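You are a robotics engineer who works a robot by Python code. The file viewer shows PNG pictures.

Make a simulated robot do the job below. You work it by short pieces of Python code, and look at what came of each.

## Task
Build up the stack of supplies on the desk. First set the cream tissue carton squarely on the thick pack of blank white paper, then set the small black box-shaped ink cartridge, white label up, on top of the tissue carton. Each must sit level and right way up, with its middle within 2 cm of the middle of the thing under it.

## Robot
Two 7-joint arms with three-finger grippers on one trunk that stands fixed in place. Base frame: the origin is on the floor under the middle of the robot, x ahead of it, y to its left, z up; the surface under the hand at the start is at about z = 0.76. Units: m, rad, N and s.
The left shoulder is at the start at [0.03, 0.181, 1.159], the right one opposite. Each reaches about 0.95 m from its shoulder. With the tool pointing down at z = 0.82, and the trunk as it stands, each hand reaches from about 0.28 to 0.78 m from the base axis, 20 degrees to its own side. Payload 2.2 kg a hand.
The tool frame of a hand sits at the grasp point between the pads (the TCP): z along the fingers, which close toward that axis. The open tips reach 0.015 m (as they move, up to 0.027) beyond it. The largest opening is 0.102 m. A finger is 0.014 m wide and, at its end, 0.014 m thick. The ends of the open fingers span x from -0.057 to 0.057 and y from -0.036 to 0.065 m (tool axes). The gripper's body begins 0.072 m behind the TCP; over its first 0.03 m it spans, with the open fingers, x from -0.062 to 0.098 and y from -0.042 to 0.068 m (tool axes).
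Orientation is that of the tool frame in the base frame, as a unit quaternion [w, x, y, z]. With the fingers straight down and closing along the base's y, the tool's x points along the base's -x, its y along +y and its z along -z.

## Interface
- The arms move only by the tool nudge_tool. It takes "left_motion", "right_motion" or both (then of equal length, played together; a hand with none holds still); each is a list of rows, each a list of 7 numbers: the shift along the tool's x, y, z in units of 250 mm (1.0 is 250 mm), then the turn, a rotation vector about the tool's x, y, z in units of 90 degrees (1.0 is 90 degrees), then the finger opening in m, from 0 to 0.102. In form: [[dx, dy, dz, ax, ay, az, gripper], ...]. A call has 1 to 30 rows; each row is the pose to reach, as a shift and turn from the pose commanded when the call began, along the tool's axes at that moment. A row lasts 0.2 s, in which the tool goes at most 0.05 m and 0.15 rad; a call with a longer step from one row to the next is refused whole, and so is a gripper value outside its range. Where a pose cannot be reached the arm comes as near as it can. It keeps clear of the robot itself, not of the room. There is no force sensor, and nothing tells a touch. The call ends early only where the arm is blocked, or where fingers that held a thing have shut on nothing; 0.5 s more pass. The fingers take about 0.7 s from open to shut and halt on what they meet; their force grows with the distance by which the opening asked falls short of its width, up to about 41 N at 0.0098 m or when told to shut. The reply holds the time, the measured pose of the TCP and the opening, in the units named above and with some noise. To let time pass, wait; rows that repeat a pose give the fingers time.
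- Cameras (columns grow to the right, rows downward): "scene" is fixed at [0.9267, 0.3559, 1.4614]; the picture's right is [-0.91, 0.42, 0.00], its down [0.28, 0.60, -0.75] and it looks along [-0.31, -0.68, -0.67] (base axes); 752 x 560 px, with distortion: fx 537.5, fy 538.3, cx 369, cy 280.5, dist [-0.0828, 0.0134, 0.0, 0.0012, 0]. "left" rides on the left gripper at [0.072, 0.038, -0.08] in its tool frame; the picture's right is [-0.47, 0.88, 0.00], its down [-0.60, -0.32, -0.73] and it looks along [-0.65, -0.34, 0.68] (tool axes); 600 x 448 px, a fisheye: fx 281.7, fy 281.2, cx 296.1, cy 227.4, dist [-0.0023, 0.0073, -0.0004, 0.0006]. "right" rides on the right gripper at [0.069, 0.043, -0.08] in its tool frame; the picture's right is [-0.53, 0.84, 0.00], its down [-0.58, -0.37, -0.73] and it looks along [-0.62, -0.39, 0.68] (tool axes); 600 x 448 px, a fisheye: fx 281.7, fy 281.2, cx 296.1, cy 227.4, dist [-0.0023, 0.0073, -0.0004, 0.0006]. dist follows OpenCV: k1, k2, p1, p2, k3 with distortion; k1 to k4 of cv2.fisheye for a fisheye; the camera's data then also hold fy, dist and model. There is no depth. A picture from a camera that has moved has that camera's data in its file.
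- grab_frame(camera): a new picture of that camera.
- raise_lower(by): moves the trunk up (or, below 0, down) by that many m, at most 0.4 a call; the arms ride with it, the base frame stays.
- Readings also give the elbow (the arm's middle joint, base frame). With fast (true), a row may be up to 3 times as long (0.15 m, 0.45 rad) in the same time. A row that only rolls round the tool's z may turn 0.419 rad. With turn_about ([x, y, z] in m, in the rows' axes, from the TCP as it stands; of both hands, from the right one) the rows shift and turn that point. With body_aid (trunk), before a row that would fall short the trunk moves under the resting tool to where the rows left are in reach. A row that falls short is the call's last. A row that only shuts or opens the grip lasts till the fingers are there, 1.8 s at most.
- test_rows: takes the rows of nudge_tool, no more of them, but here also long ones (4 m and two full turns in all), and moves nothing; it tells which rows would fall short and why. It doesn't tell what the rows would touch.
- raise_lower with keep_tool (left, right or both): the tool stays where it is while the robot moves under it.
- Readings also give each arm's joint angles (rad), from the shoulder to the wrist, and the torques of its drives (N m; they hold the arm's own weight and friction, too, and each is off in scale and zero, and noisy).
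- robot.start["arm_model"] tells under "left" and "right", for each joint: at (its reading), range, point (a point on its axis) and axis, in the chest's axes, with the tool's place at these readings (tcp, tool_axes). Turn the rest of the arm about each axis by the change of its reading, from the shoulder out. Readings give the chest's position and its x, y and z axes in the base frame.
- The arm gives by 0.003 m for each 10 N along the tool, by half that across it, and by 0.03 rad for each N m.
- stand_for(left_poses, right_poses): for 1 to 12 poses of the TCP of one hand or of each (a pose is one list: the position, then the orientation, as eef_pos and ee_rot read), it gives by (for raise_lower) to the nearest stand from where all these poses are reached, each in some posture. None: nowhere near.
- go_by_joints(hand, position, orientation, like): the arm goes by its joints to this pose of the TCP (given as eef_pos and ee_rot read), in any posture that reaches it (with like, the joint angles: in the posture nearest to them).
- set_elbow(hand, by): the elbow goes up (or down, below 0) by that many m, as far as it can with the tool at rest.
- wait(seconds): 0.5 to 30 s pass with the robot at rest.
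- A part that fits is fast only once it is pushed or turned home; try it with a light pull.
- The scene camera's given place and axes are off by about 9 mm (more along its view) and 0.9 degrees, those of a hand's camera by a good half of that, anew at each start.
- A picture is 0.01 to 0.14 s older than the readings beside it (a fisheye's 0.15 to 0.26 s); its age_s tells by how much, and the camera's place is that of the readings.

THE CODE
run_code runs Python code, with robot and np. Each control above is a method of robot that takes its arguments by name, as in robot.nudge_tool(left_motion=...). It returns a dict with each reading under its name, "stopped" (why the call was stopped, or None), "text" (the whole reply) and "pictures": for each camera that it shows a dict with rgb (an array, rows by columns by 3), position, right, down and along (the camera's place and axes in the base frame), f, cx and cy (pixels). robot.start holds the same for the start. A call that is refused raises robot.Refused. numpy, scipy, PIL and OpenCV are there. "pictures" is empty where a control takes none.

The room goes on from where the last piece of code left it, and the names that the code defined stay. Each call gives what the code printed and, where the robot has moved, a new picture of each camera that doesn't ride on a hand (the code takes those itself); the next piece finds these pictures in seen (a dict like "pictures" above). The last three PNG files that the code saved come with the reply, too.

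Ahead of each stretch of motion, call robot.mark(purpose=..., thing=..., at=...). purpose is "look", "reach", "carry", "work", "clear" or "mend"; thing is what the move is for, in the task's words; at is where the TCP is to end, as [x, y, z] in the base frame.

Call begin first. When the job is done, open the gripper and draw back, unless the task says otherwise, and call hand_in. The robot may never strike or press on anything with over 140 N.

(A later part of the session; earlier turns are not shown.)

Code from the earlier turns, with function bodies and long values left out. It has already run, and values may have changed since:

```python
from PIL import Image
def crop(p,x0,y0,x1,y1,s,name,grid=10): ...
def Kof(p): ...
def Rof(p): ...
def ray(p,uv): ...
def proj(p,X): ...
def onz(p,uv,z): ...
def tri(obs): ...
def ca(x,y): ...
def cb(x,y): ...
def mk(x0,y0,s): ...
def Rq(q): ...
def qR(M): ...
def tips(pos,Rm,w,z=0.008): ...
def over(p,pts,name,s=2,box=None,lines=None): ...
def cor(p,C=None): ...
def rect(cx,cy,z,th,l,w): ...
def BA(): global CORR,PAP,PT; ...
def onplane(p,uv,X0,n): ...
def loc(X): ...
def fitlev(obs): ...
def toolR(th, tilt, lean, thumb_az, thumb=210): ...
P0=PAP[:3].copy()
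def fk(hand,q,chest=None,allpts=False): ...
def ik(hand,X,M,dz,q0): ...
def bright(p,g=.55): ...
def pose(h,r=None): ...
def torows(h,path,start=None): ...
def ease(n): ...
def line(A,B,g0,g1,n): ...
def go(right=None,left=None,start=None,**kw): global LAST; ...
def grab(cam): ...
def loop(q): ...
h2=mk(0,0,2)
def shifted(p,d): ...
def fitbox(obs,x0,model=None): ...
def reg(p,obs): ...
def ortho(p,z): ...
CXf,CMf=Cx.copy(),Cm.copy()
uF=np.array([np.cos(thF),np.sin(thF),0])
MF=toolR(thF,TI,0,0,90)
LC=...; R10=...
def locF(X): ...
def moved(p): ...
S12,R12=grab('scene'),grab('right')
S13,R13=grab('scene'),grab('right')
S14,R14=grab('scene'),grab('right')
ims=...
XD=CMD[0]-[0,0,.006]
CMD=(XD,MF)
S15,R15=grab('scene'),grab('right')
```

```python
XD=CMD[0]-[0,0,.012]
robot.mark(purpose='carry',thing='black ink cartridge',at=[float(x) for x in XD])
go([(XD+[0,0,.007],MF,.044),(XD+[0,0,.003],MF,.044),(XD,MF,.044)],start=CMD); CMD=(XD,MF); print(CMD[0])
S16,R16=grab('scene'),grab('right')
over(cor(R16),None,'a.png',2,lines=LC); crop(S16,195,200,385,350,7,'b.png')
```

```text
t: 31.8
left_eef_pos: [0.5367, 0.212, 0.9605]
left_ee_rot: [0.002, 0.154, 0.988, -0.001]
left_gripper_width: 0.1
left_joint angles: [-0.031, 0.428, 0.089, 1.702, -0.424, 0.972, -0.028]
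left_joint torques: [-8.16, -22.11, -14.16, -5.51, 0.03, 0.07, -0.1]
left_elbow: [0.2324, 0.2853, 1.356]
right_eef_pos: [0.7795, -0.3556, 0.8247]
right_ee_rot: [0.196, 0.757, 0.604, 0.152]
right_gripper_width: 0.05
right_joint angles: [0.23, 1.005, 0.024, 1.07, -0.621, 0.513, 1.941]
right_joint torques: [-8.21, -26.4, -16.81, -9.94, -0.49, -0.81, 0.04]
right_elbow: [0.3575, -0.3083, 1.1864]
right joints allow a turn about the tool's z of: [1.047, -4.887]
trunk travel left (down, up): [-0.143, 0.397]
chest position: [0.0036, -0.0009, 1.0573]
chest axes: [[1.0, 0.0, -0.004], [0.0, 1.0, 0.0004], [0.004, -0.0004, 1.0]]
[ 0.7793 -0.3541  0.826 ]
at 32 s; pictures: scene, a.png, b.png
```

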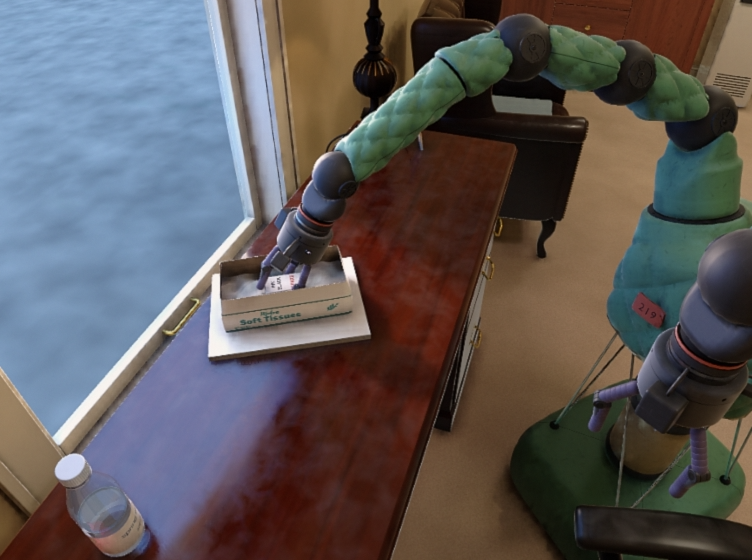

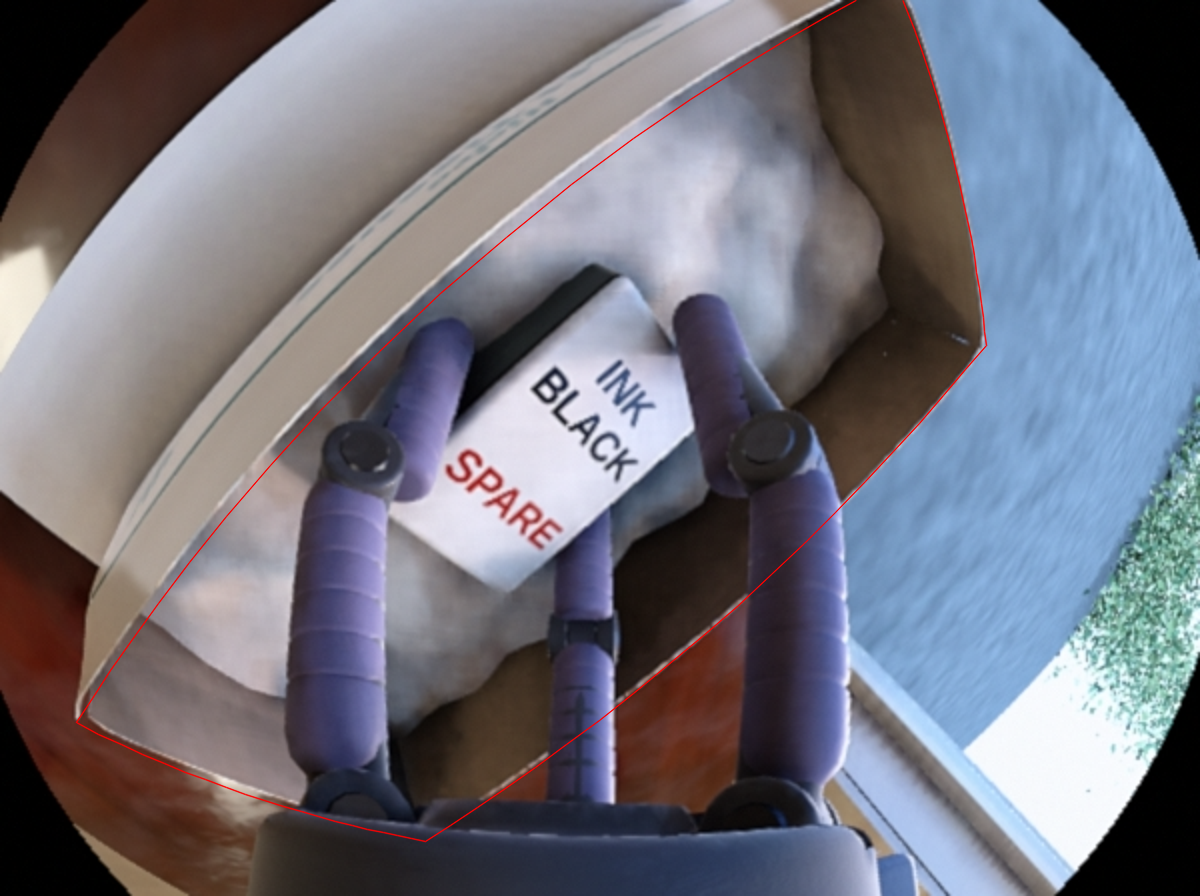

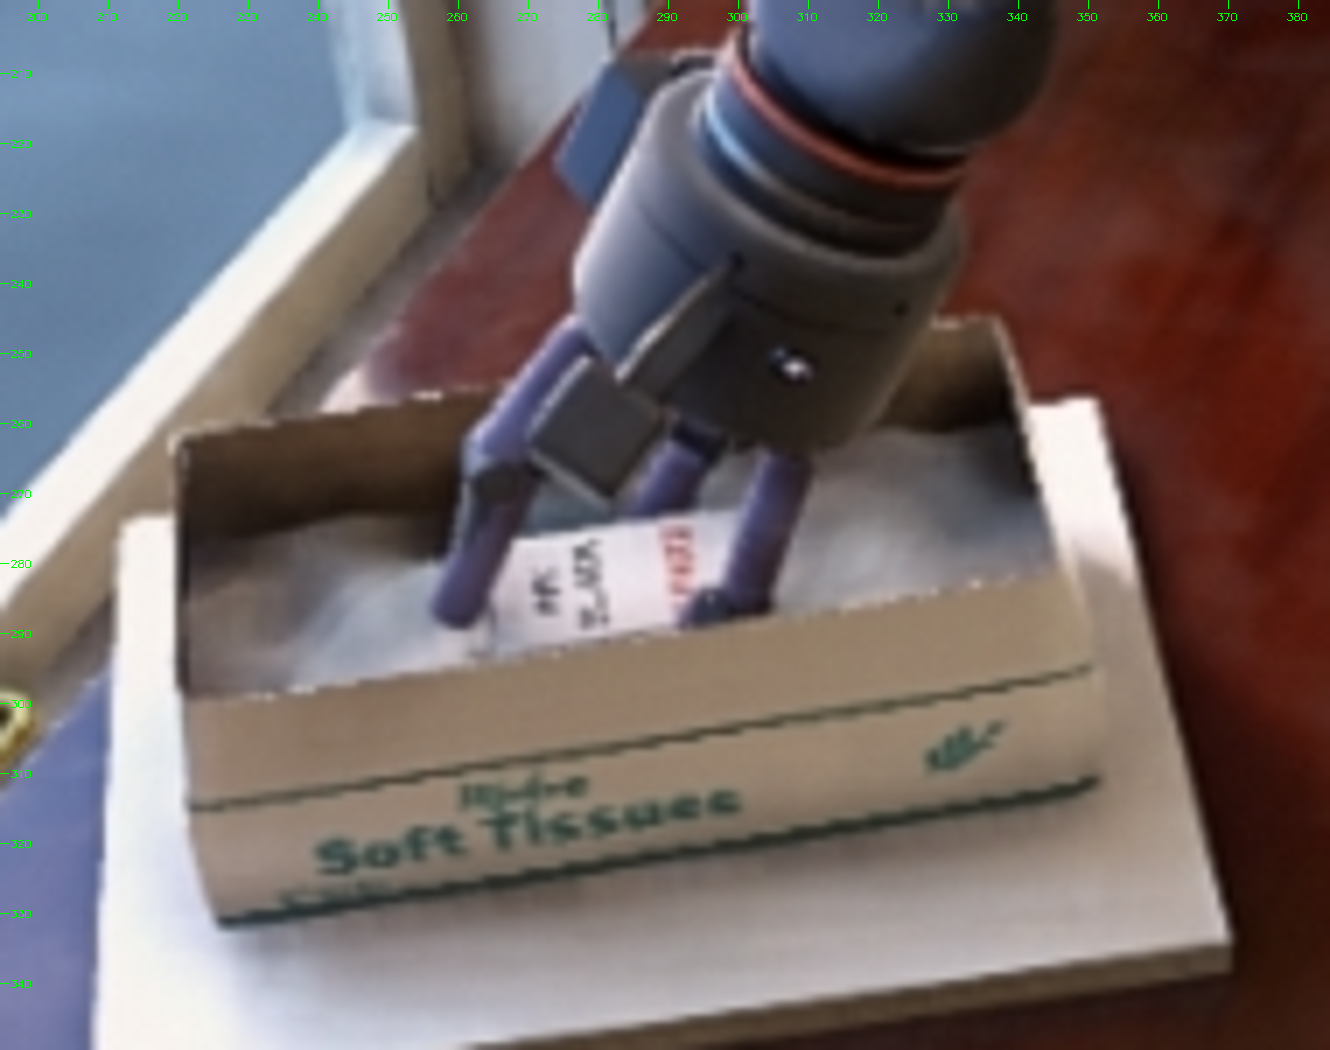

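```python
XD=CMD[0]-[0,0,.011]
robot.mark(purpose='carry',thing='black ink cartridge',at=[float(x) for x in XD])
go([(XD+[0,0,.006],MF,.044),(XD+[0,0,.0025],MF,.044),(XD,MF,.044)],start=CMD); CMD=(XD,MF); print(CMD[0])
S17,R17=grab('scene'),grab('right')
over(cor(R17),None,'a.png',2,lines=LC); crop(S17,195,200,385,350,7,'b.png')
```

```text
t: 32.7
left_eef_pos: [0.5364, 0.2122, 0.9607]
left_ee_rot: [0.002, 0.154, 0.988, -0.001]
left_gripper_width: 0.1
left_joint angles: [-0.031, 0.428, 0.089, 1.702, -0.424, 0.972, -0.028]
left_joint torques: [-8.07, -21.36, -14.09, -6.17, 0.04, 0.01, -0.04]
left_elbow: [0.2324, 0.2853, 1.356]
right_eef_pos: [0.7793, -0.3544, 0.8167]
right_ee_rot: [0.196, 0.758, 0.603, 0.154]
right_gripper_width: 0.05
right_joint angles: [0.234, 1.014, 0.031, 1.065, -0.634, 0.501, 1.951]
right_joint torques: [-7.83, -23.7, -15.86, -8.63, -0.31, -0.71, -0.11]
right_elbow: [0.3628, -0.3092, 1.1825]
right joints allow a turn about the tool's z of: [1.047, -4.887]
trunk travel left (down, up): [-0.143, 0.397]
chest position: [0.0032, -0.0007, 1.0574]
chest axes: [[1.0, 0.0, -0.0036], [0.0, 1.0, 0.0002], [0.0036, -0.0002, 1.0]]
[ 0.7793 -0.3541  0.815 ]
at 33 s; pictures: scene, a.png, b.png
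```

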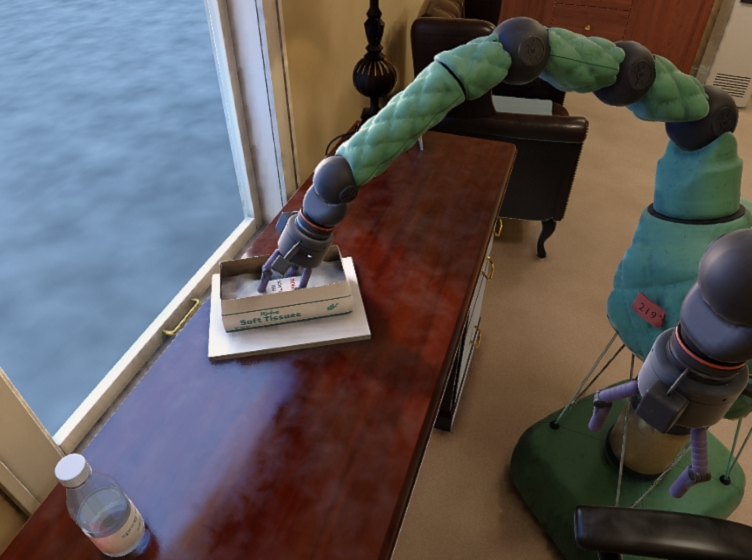

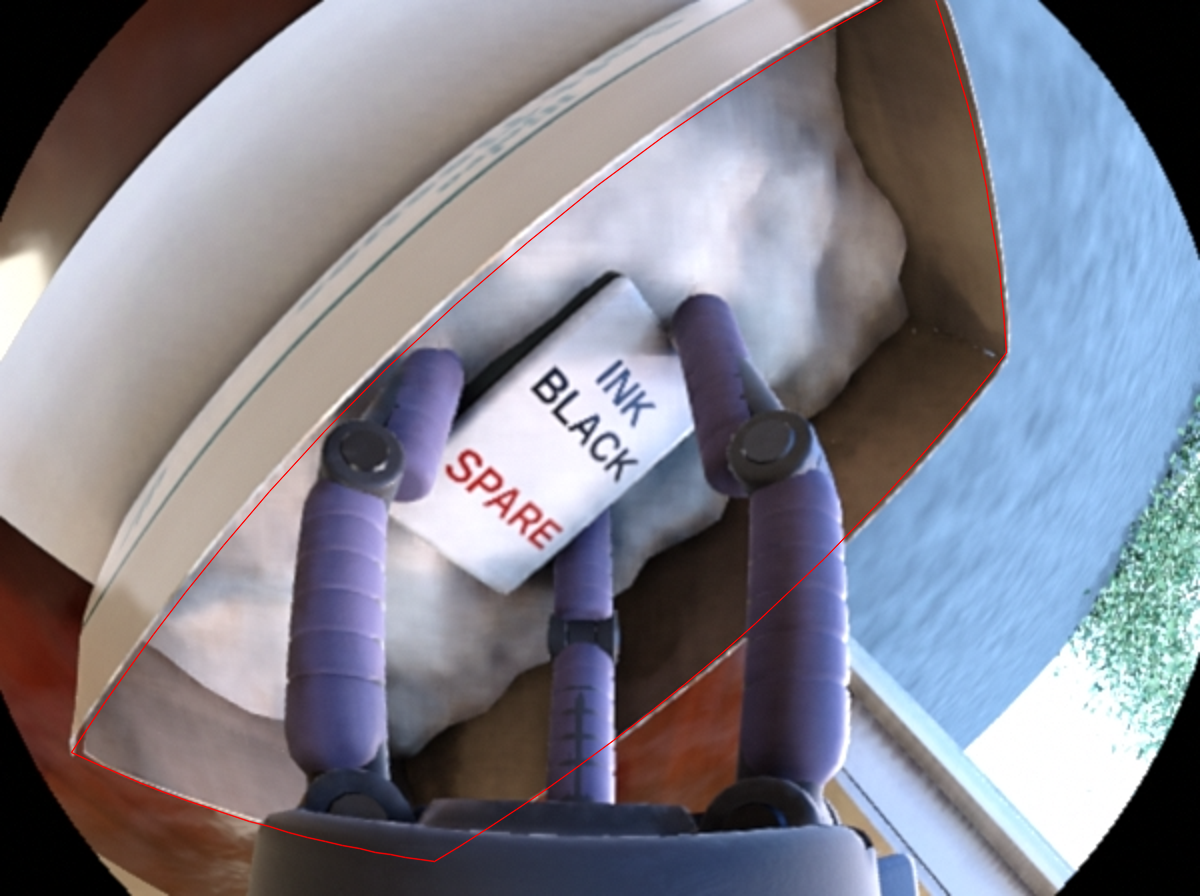

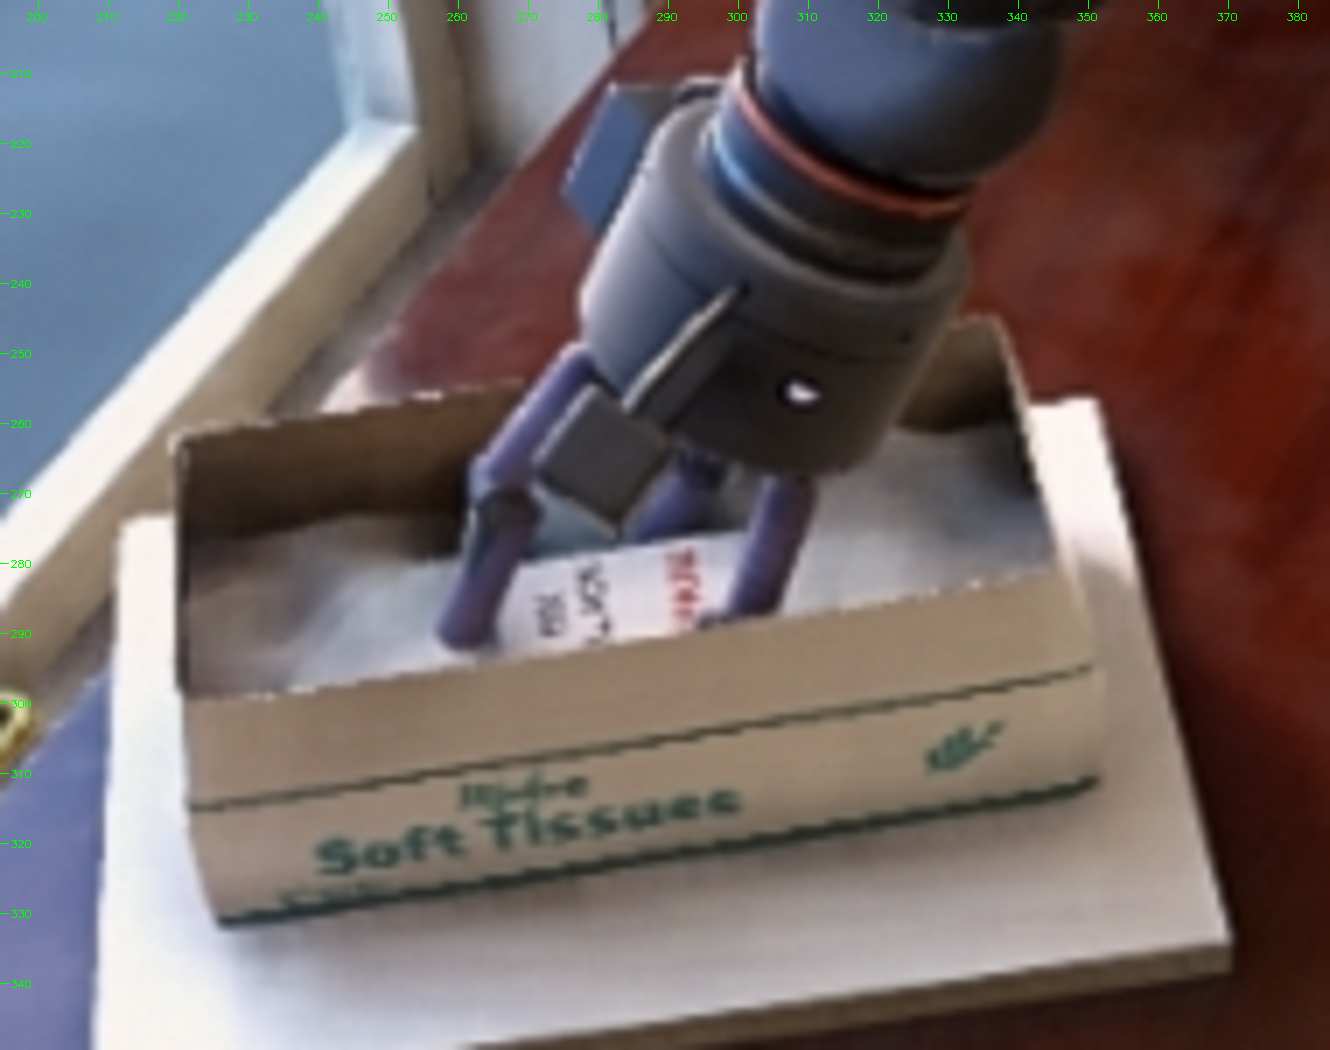

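```python
X0=CMD[0]; XE=X0+[0,0,.16]-uF*.085
robot.mark(purpose='clear',thing='black ink cartridge',at=[float(x) for x in XE])
path=[(X0,MF,.061)]+[(X0+[0,0,dz]-uF*du,MF,g) for dz,du,g in [(.01,0,.061),(.032,.002,.061),(.062,.008,.061),(.095,.02,.061),(.125,.04,.061),(.147,.063,.08),(.157,.079,.1),(.16,.085,.1)]]
go(path,start=CMD); CMD=path[-1][:2]
S18,R18,L18=grab('scene'),grab('right'),grab('left')
over(cor(R18),None,'a.png',2,lines=LC); crop(S18,195,220,385,370,7,'b.png')
```

```text
t: 35.5
left_eef_pos: [0.5368, 0.2121, 0.9604]
left_ee_rot: [0.002, 0.154, 0.988, -0.001]
left_gripper_width: 0.1
left_joint angles: [-0.031, 0.429, 0.089, 1.7, -0.424, 0.972, -0.028]
left_joint torques: [-9.13, -22.71, -14.11, -5.65, -0.01, 0.0, -0.01]
left_elbow: [0.234, 0.2828, 1.356]
right_eef_pos: [0.6954, -0.3363, 0.9742]
right_ee_rot: [0.197, 0.757, 0.603, 0.155]
right_gripper_width: 0.098
right_joint angles: [0.141, 0.545, 0.086, 1.445, -0.66, 0.574, 2.035]
right_joint torques: [-6.7, -21.14, -16.08, -9.36, -0.29, -0.65, -0.02]
right_elbow: [0.2654, -0.3123, 1.3207]
right joints allow a turn about the tool's z of: [0.873, -5.061]
trunk travel left (down, up): [-0.143, 0.397]
chest position: [0.0031, -0.0008, 1.0573]
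chest axes: [[1.0, 0.0, -0.0035], [0.0, 1.0, 0.0003], [0.0035, -0.0003, 1.0]]
at 36 s; pictures: scene, a.png, b.png
```

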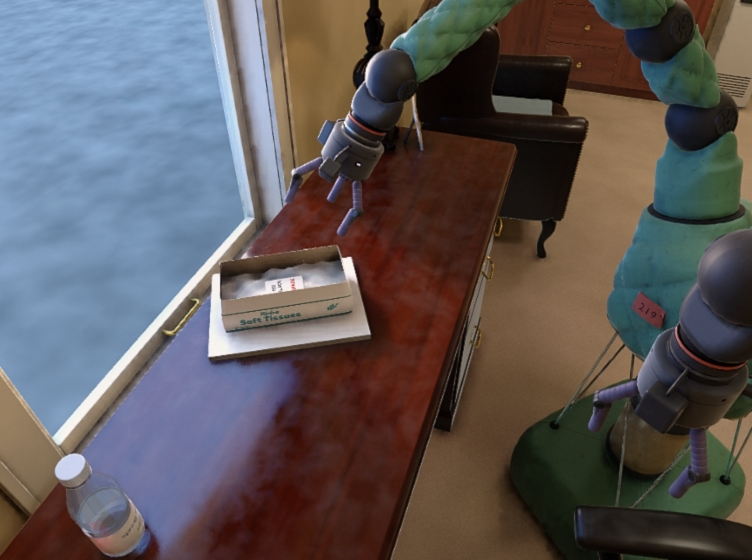

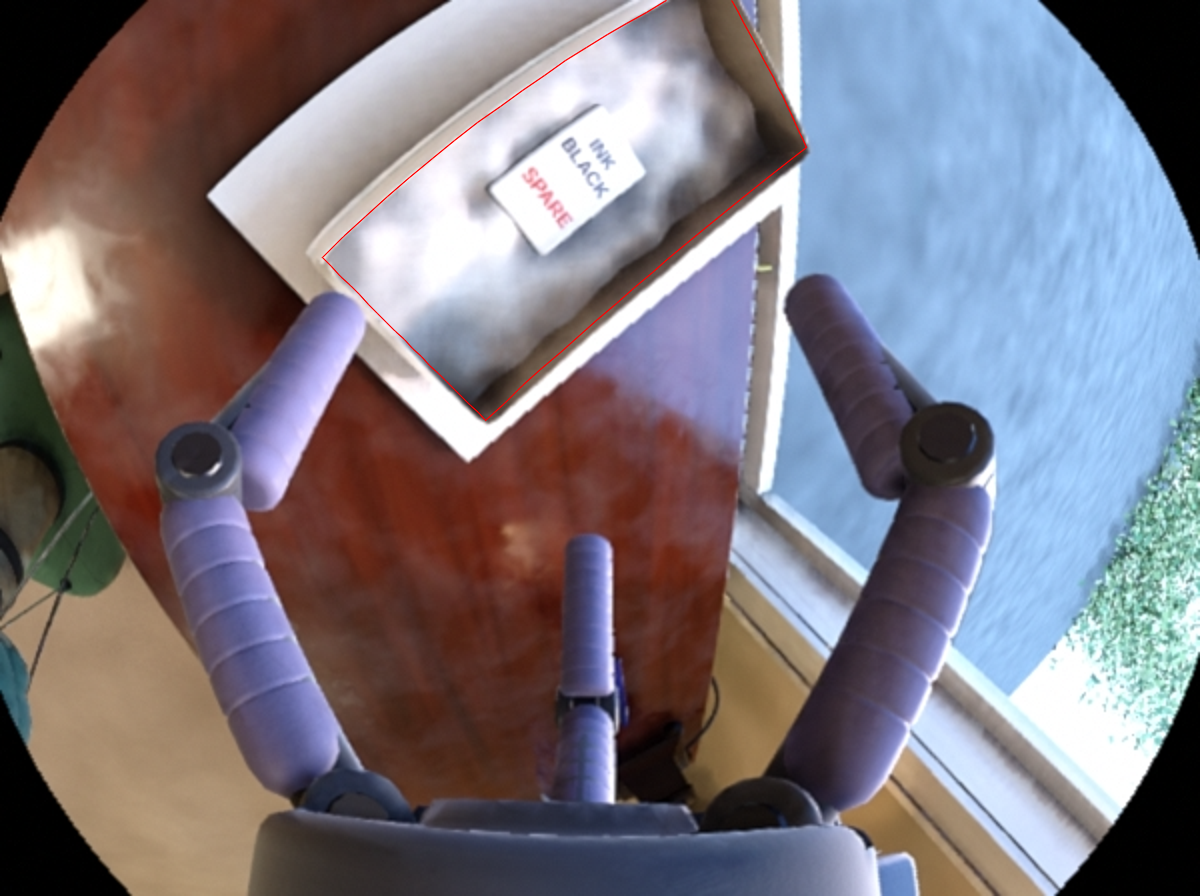

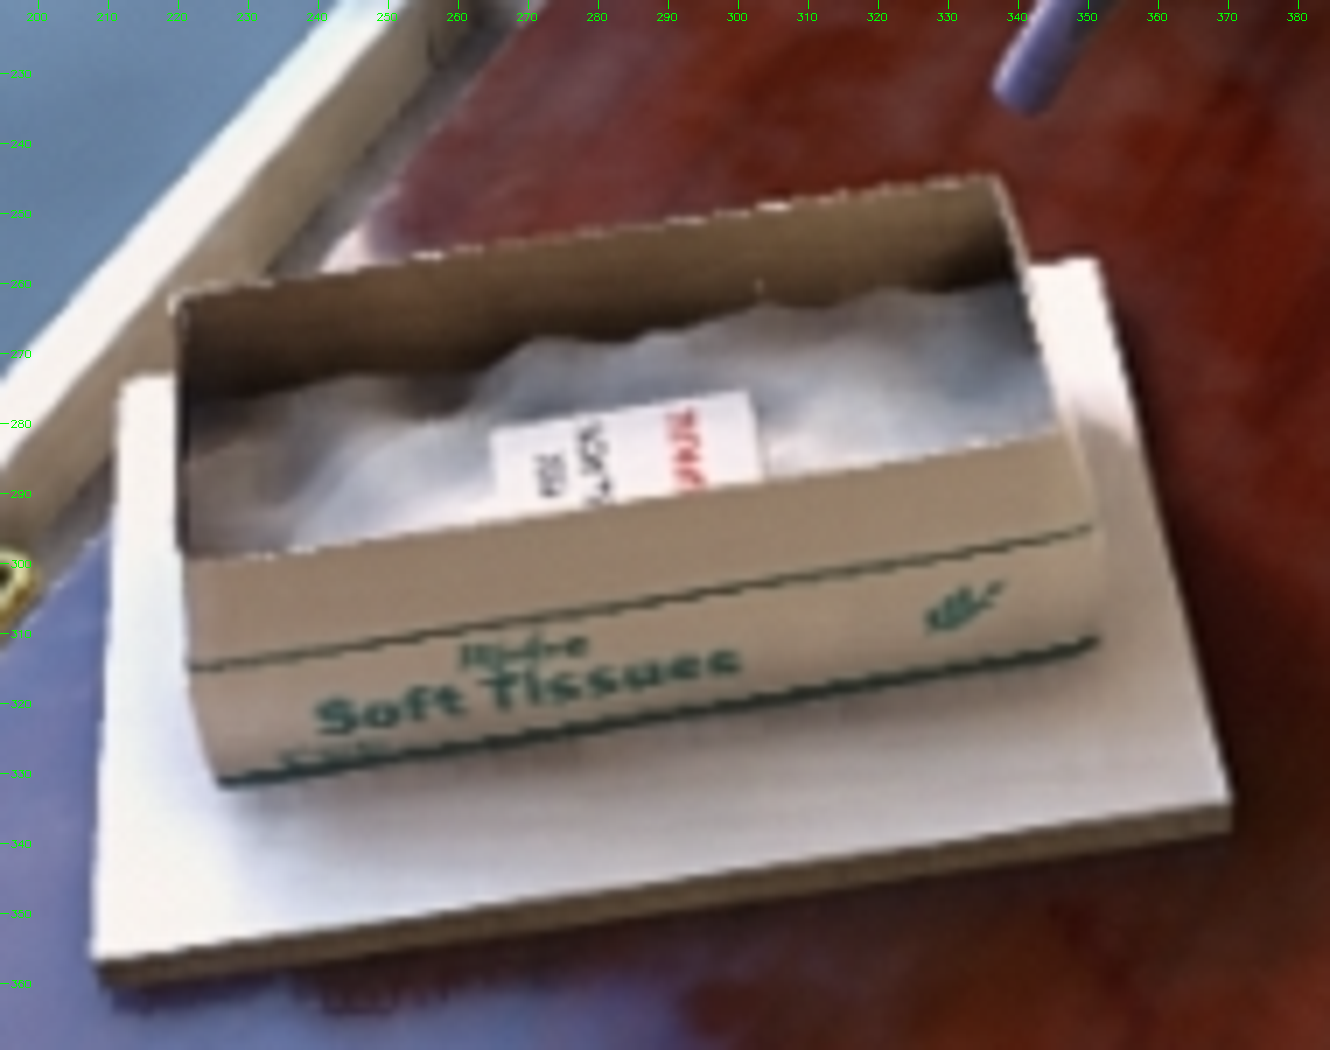

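```python
a=mk(195,220,7); p=cor(S18); r=cor(R18)
for o in [[(p,a(490,428)),(r,h2(647,174))],[(p,a(750,390)),(r,h2(543,256))]]:
    X,er=tri(o); print(locF(X),er)
q=np.array([locF(onz(r,h2(*x),.812)) for x in [(490,188),(543,256),(647,174),(600,104)]]); print(q,q.mean(0))
print('carton-paper',(CXf-P0)[:2])
```

```text
[ 0.0342 -0.0246  0.8078] [0.0007, 0.0007]
[-0.0348 -0.0248  0.8066] [0.0003, 0.0003]
[[-0.0352  0.0198  0.812 ]
 [-0.0354 -0.023   0.812 ]
 [ 0.033  -0.0234  0.812 ]
 [ 0.0321  0.0204  0.812 ]] [-0.0014 -0.0015  0.812 ]
carton-paper [-0.0017 -0.0011]
at 36 s; pictures: none, as the robot has not moved
```

Request:
hand_in()

```text
Handed in.
```

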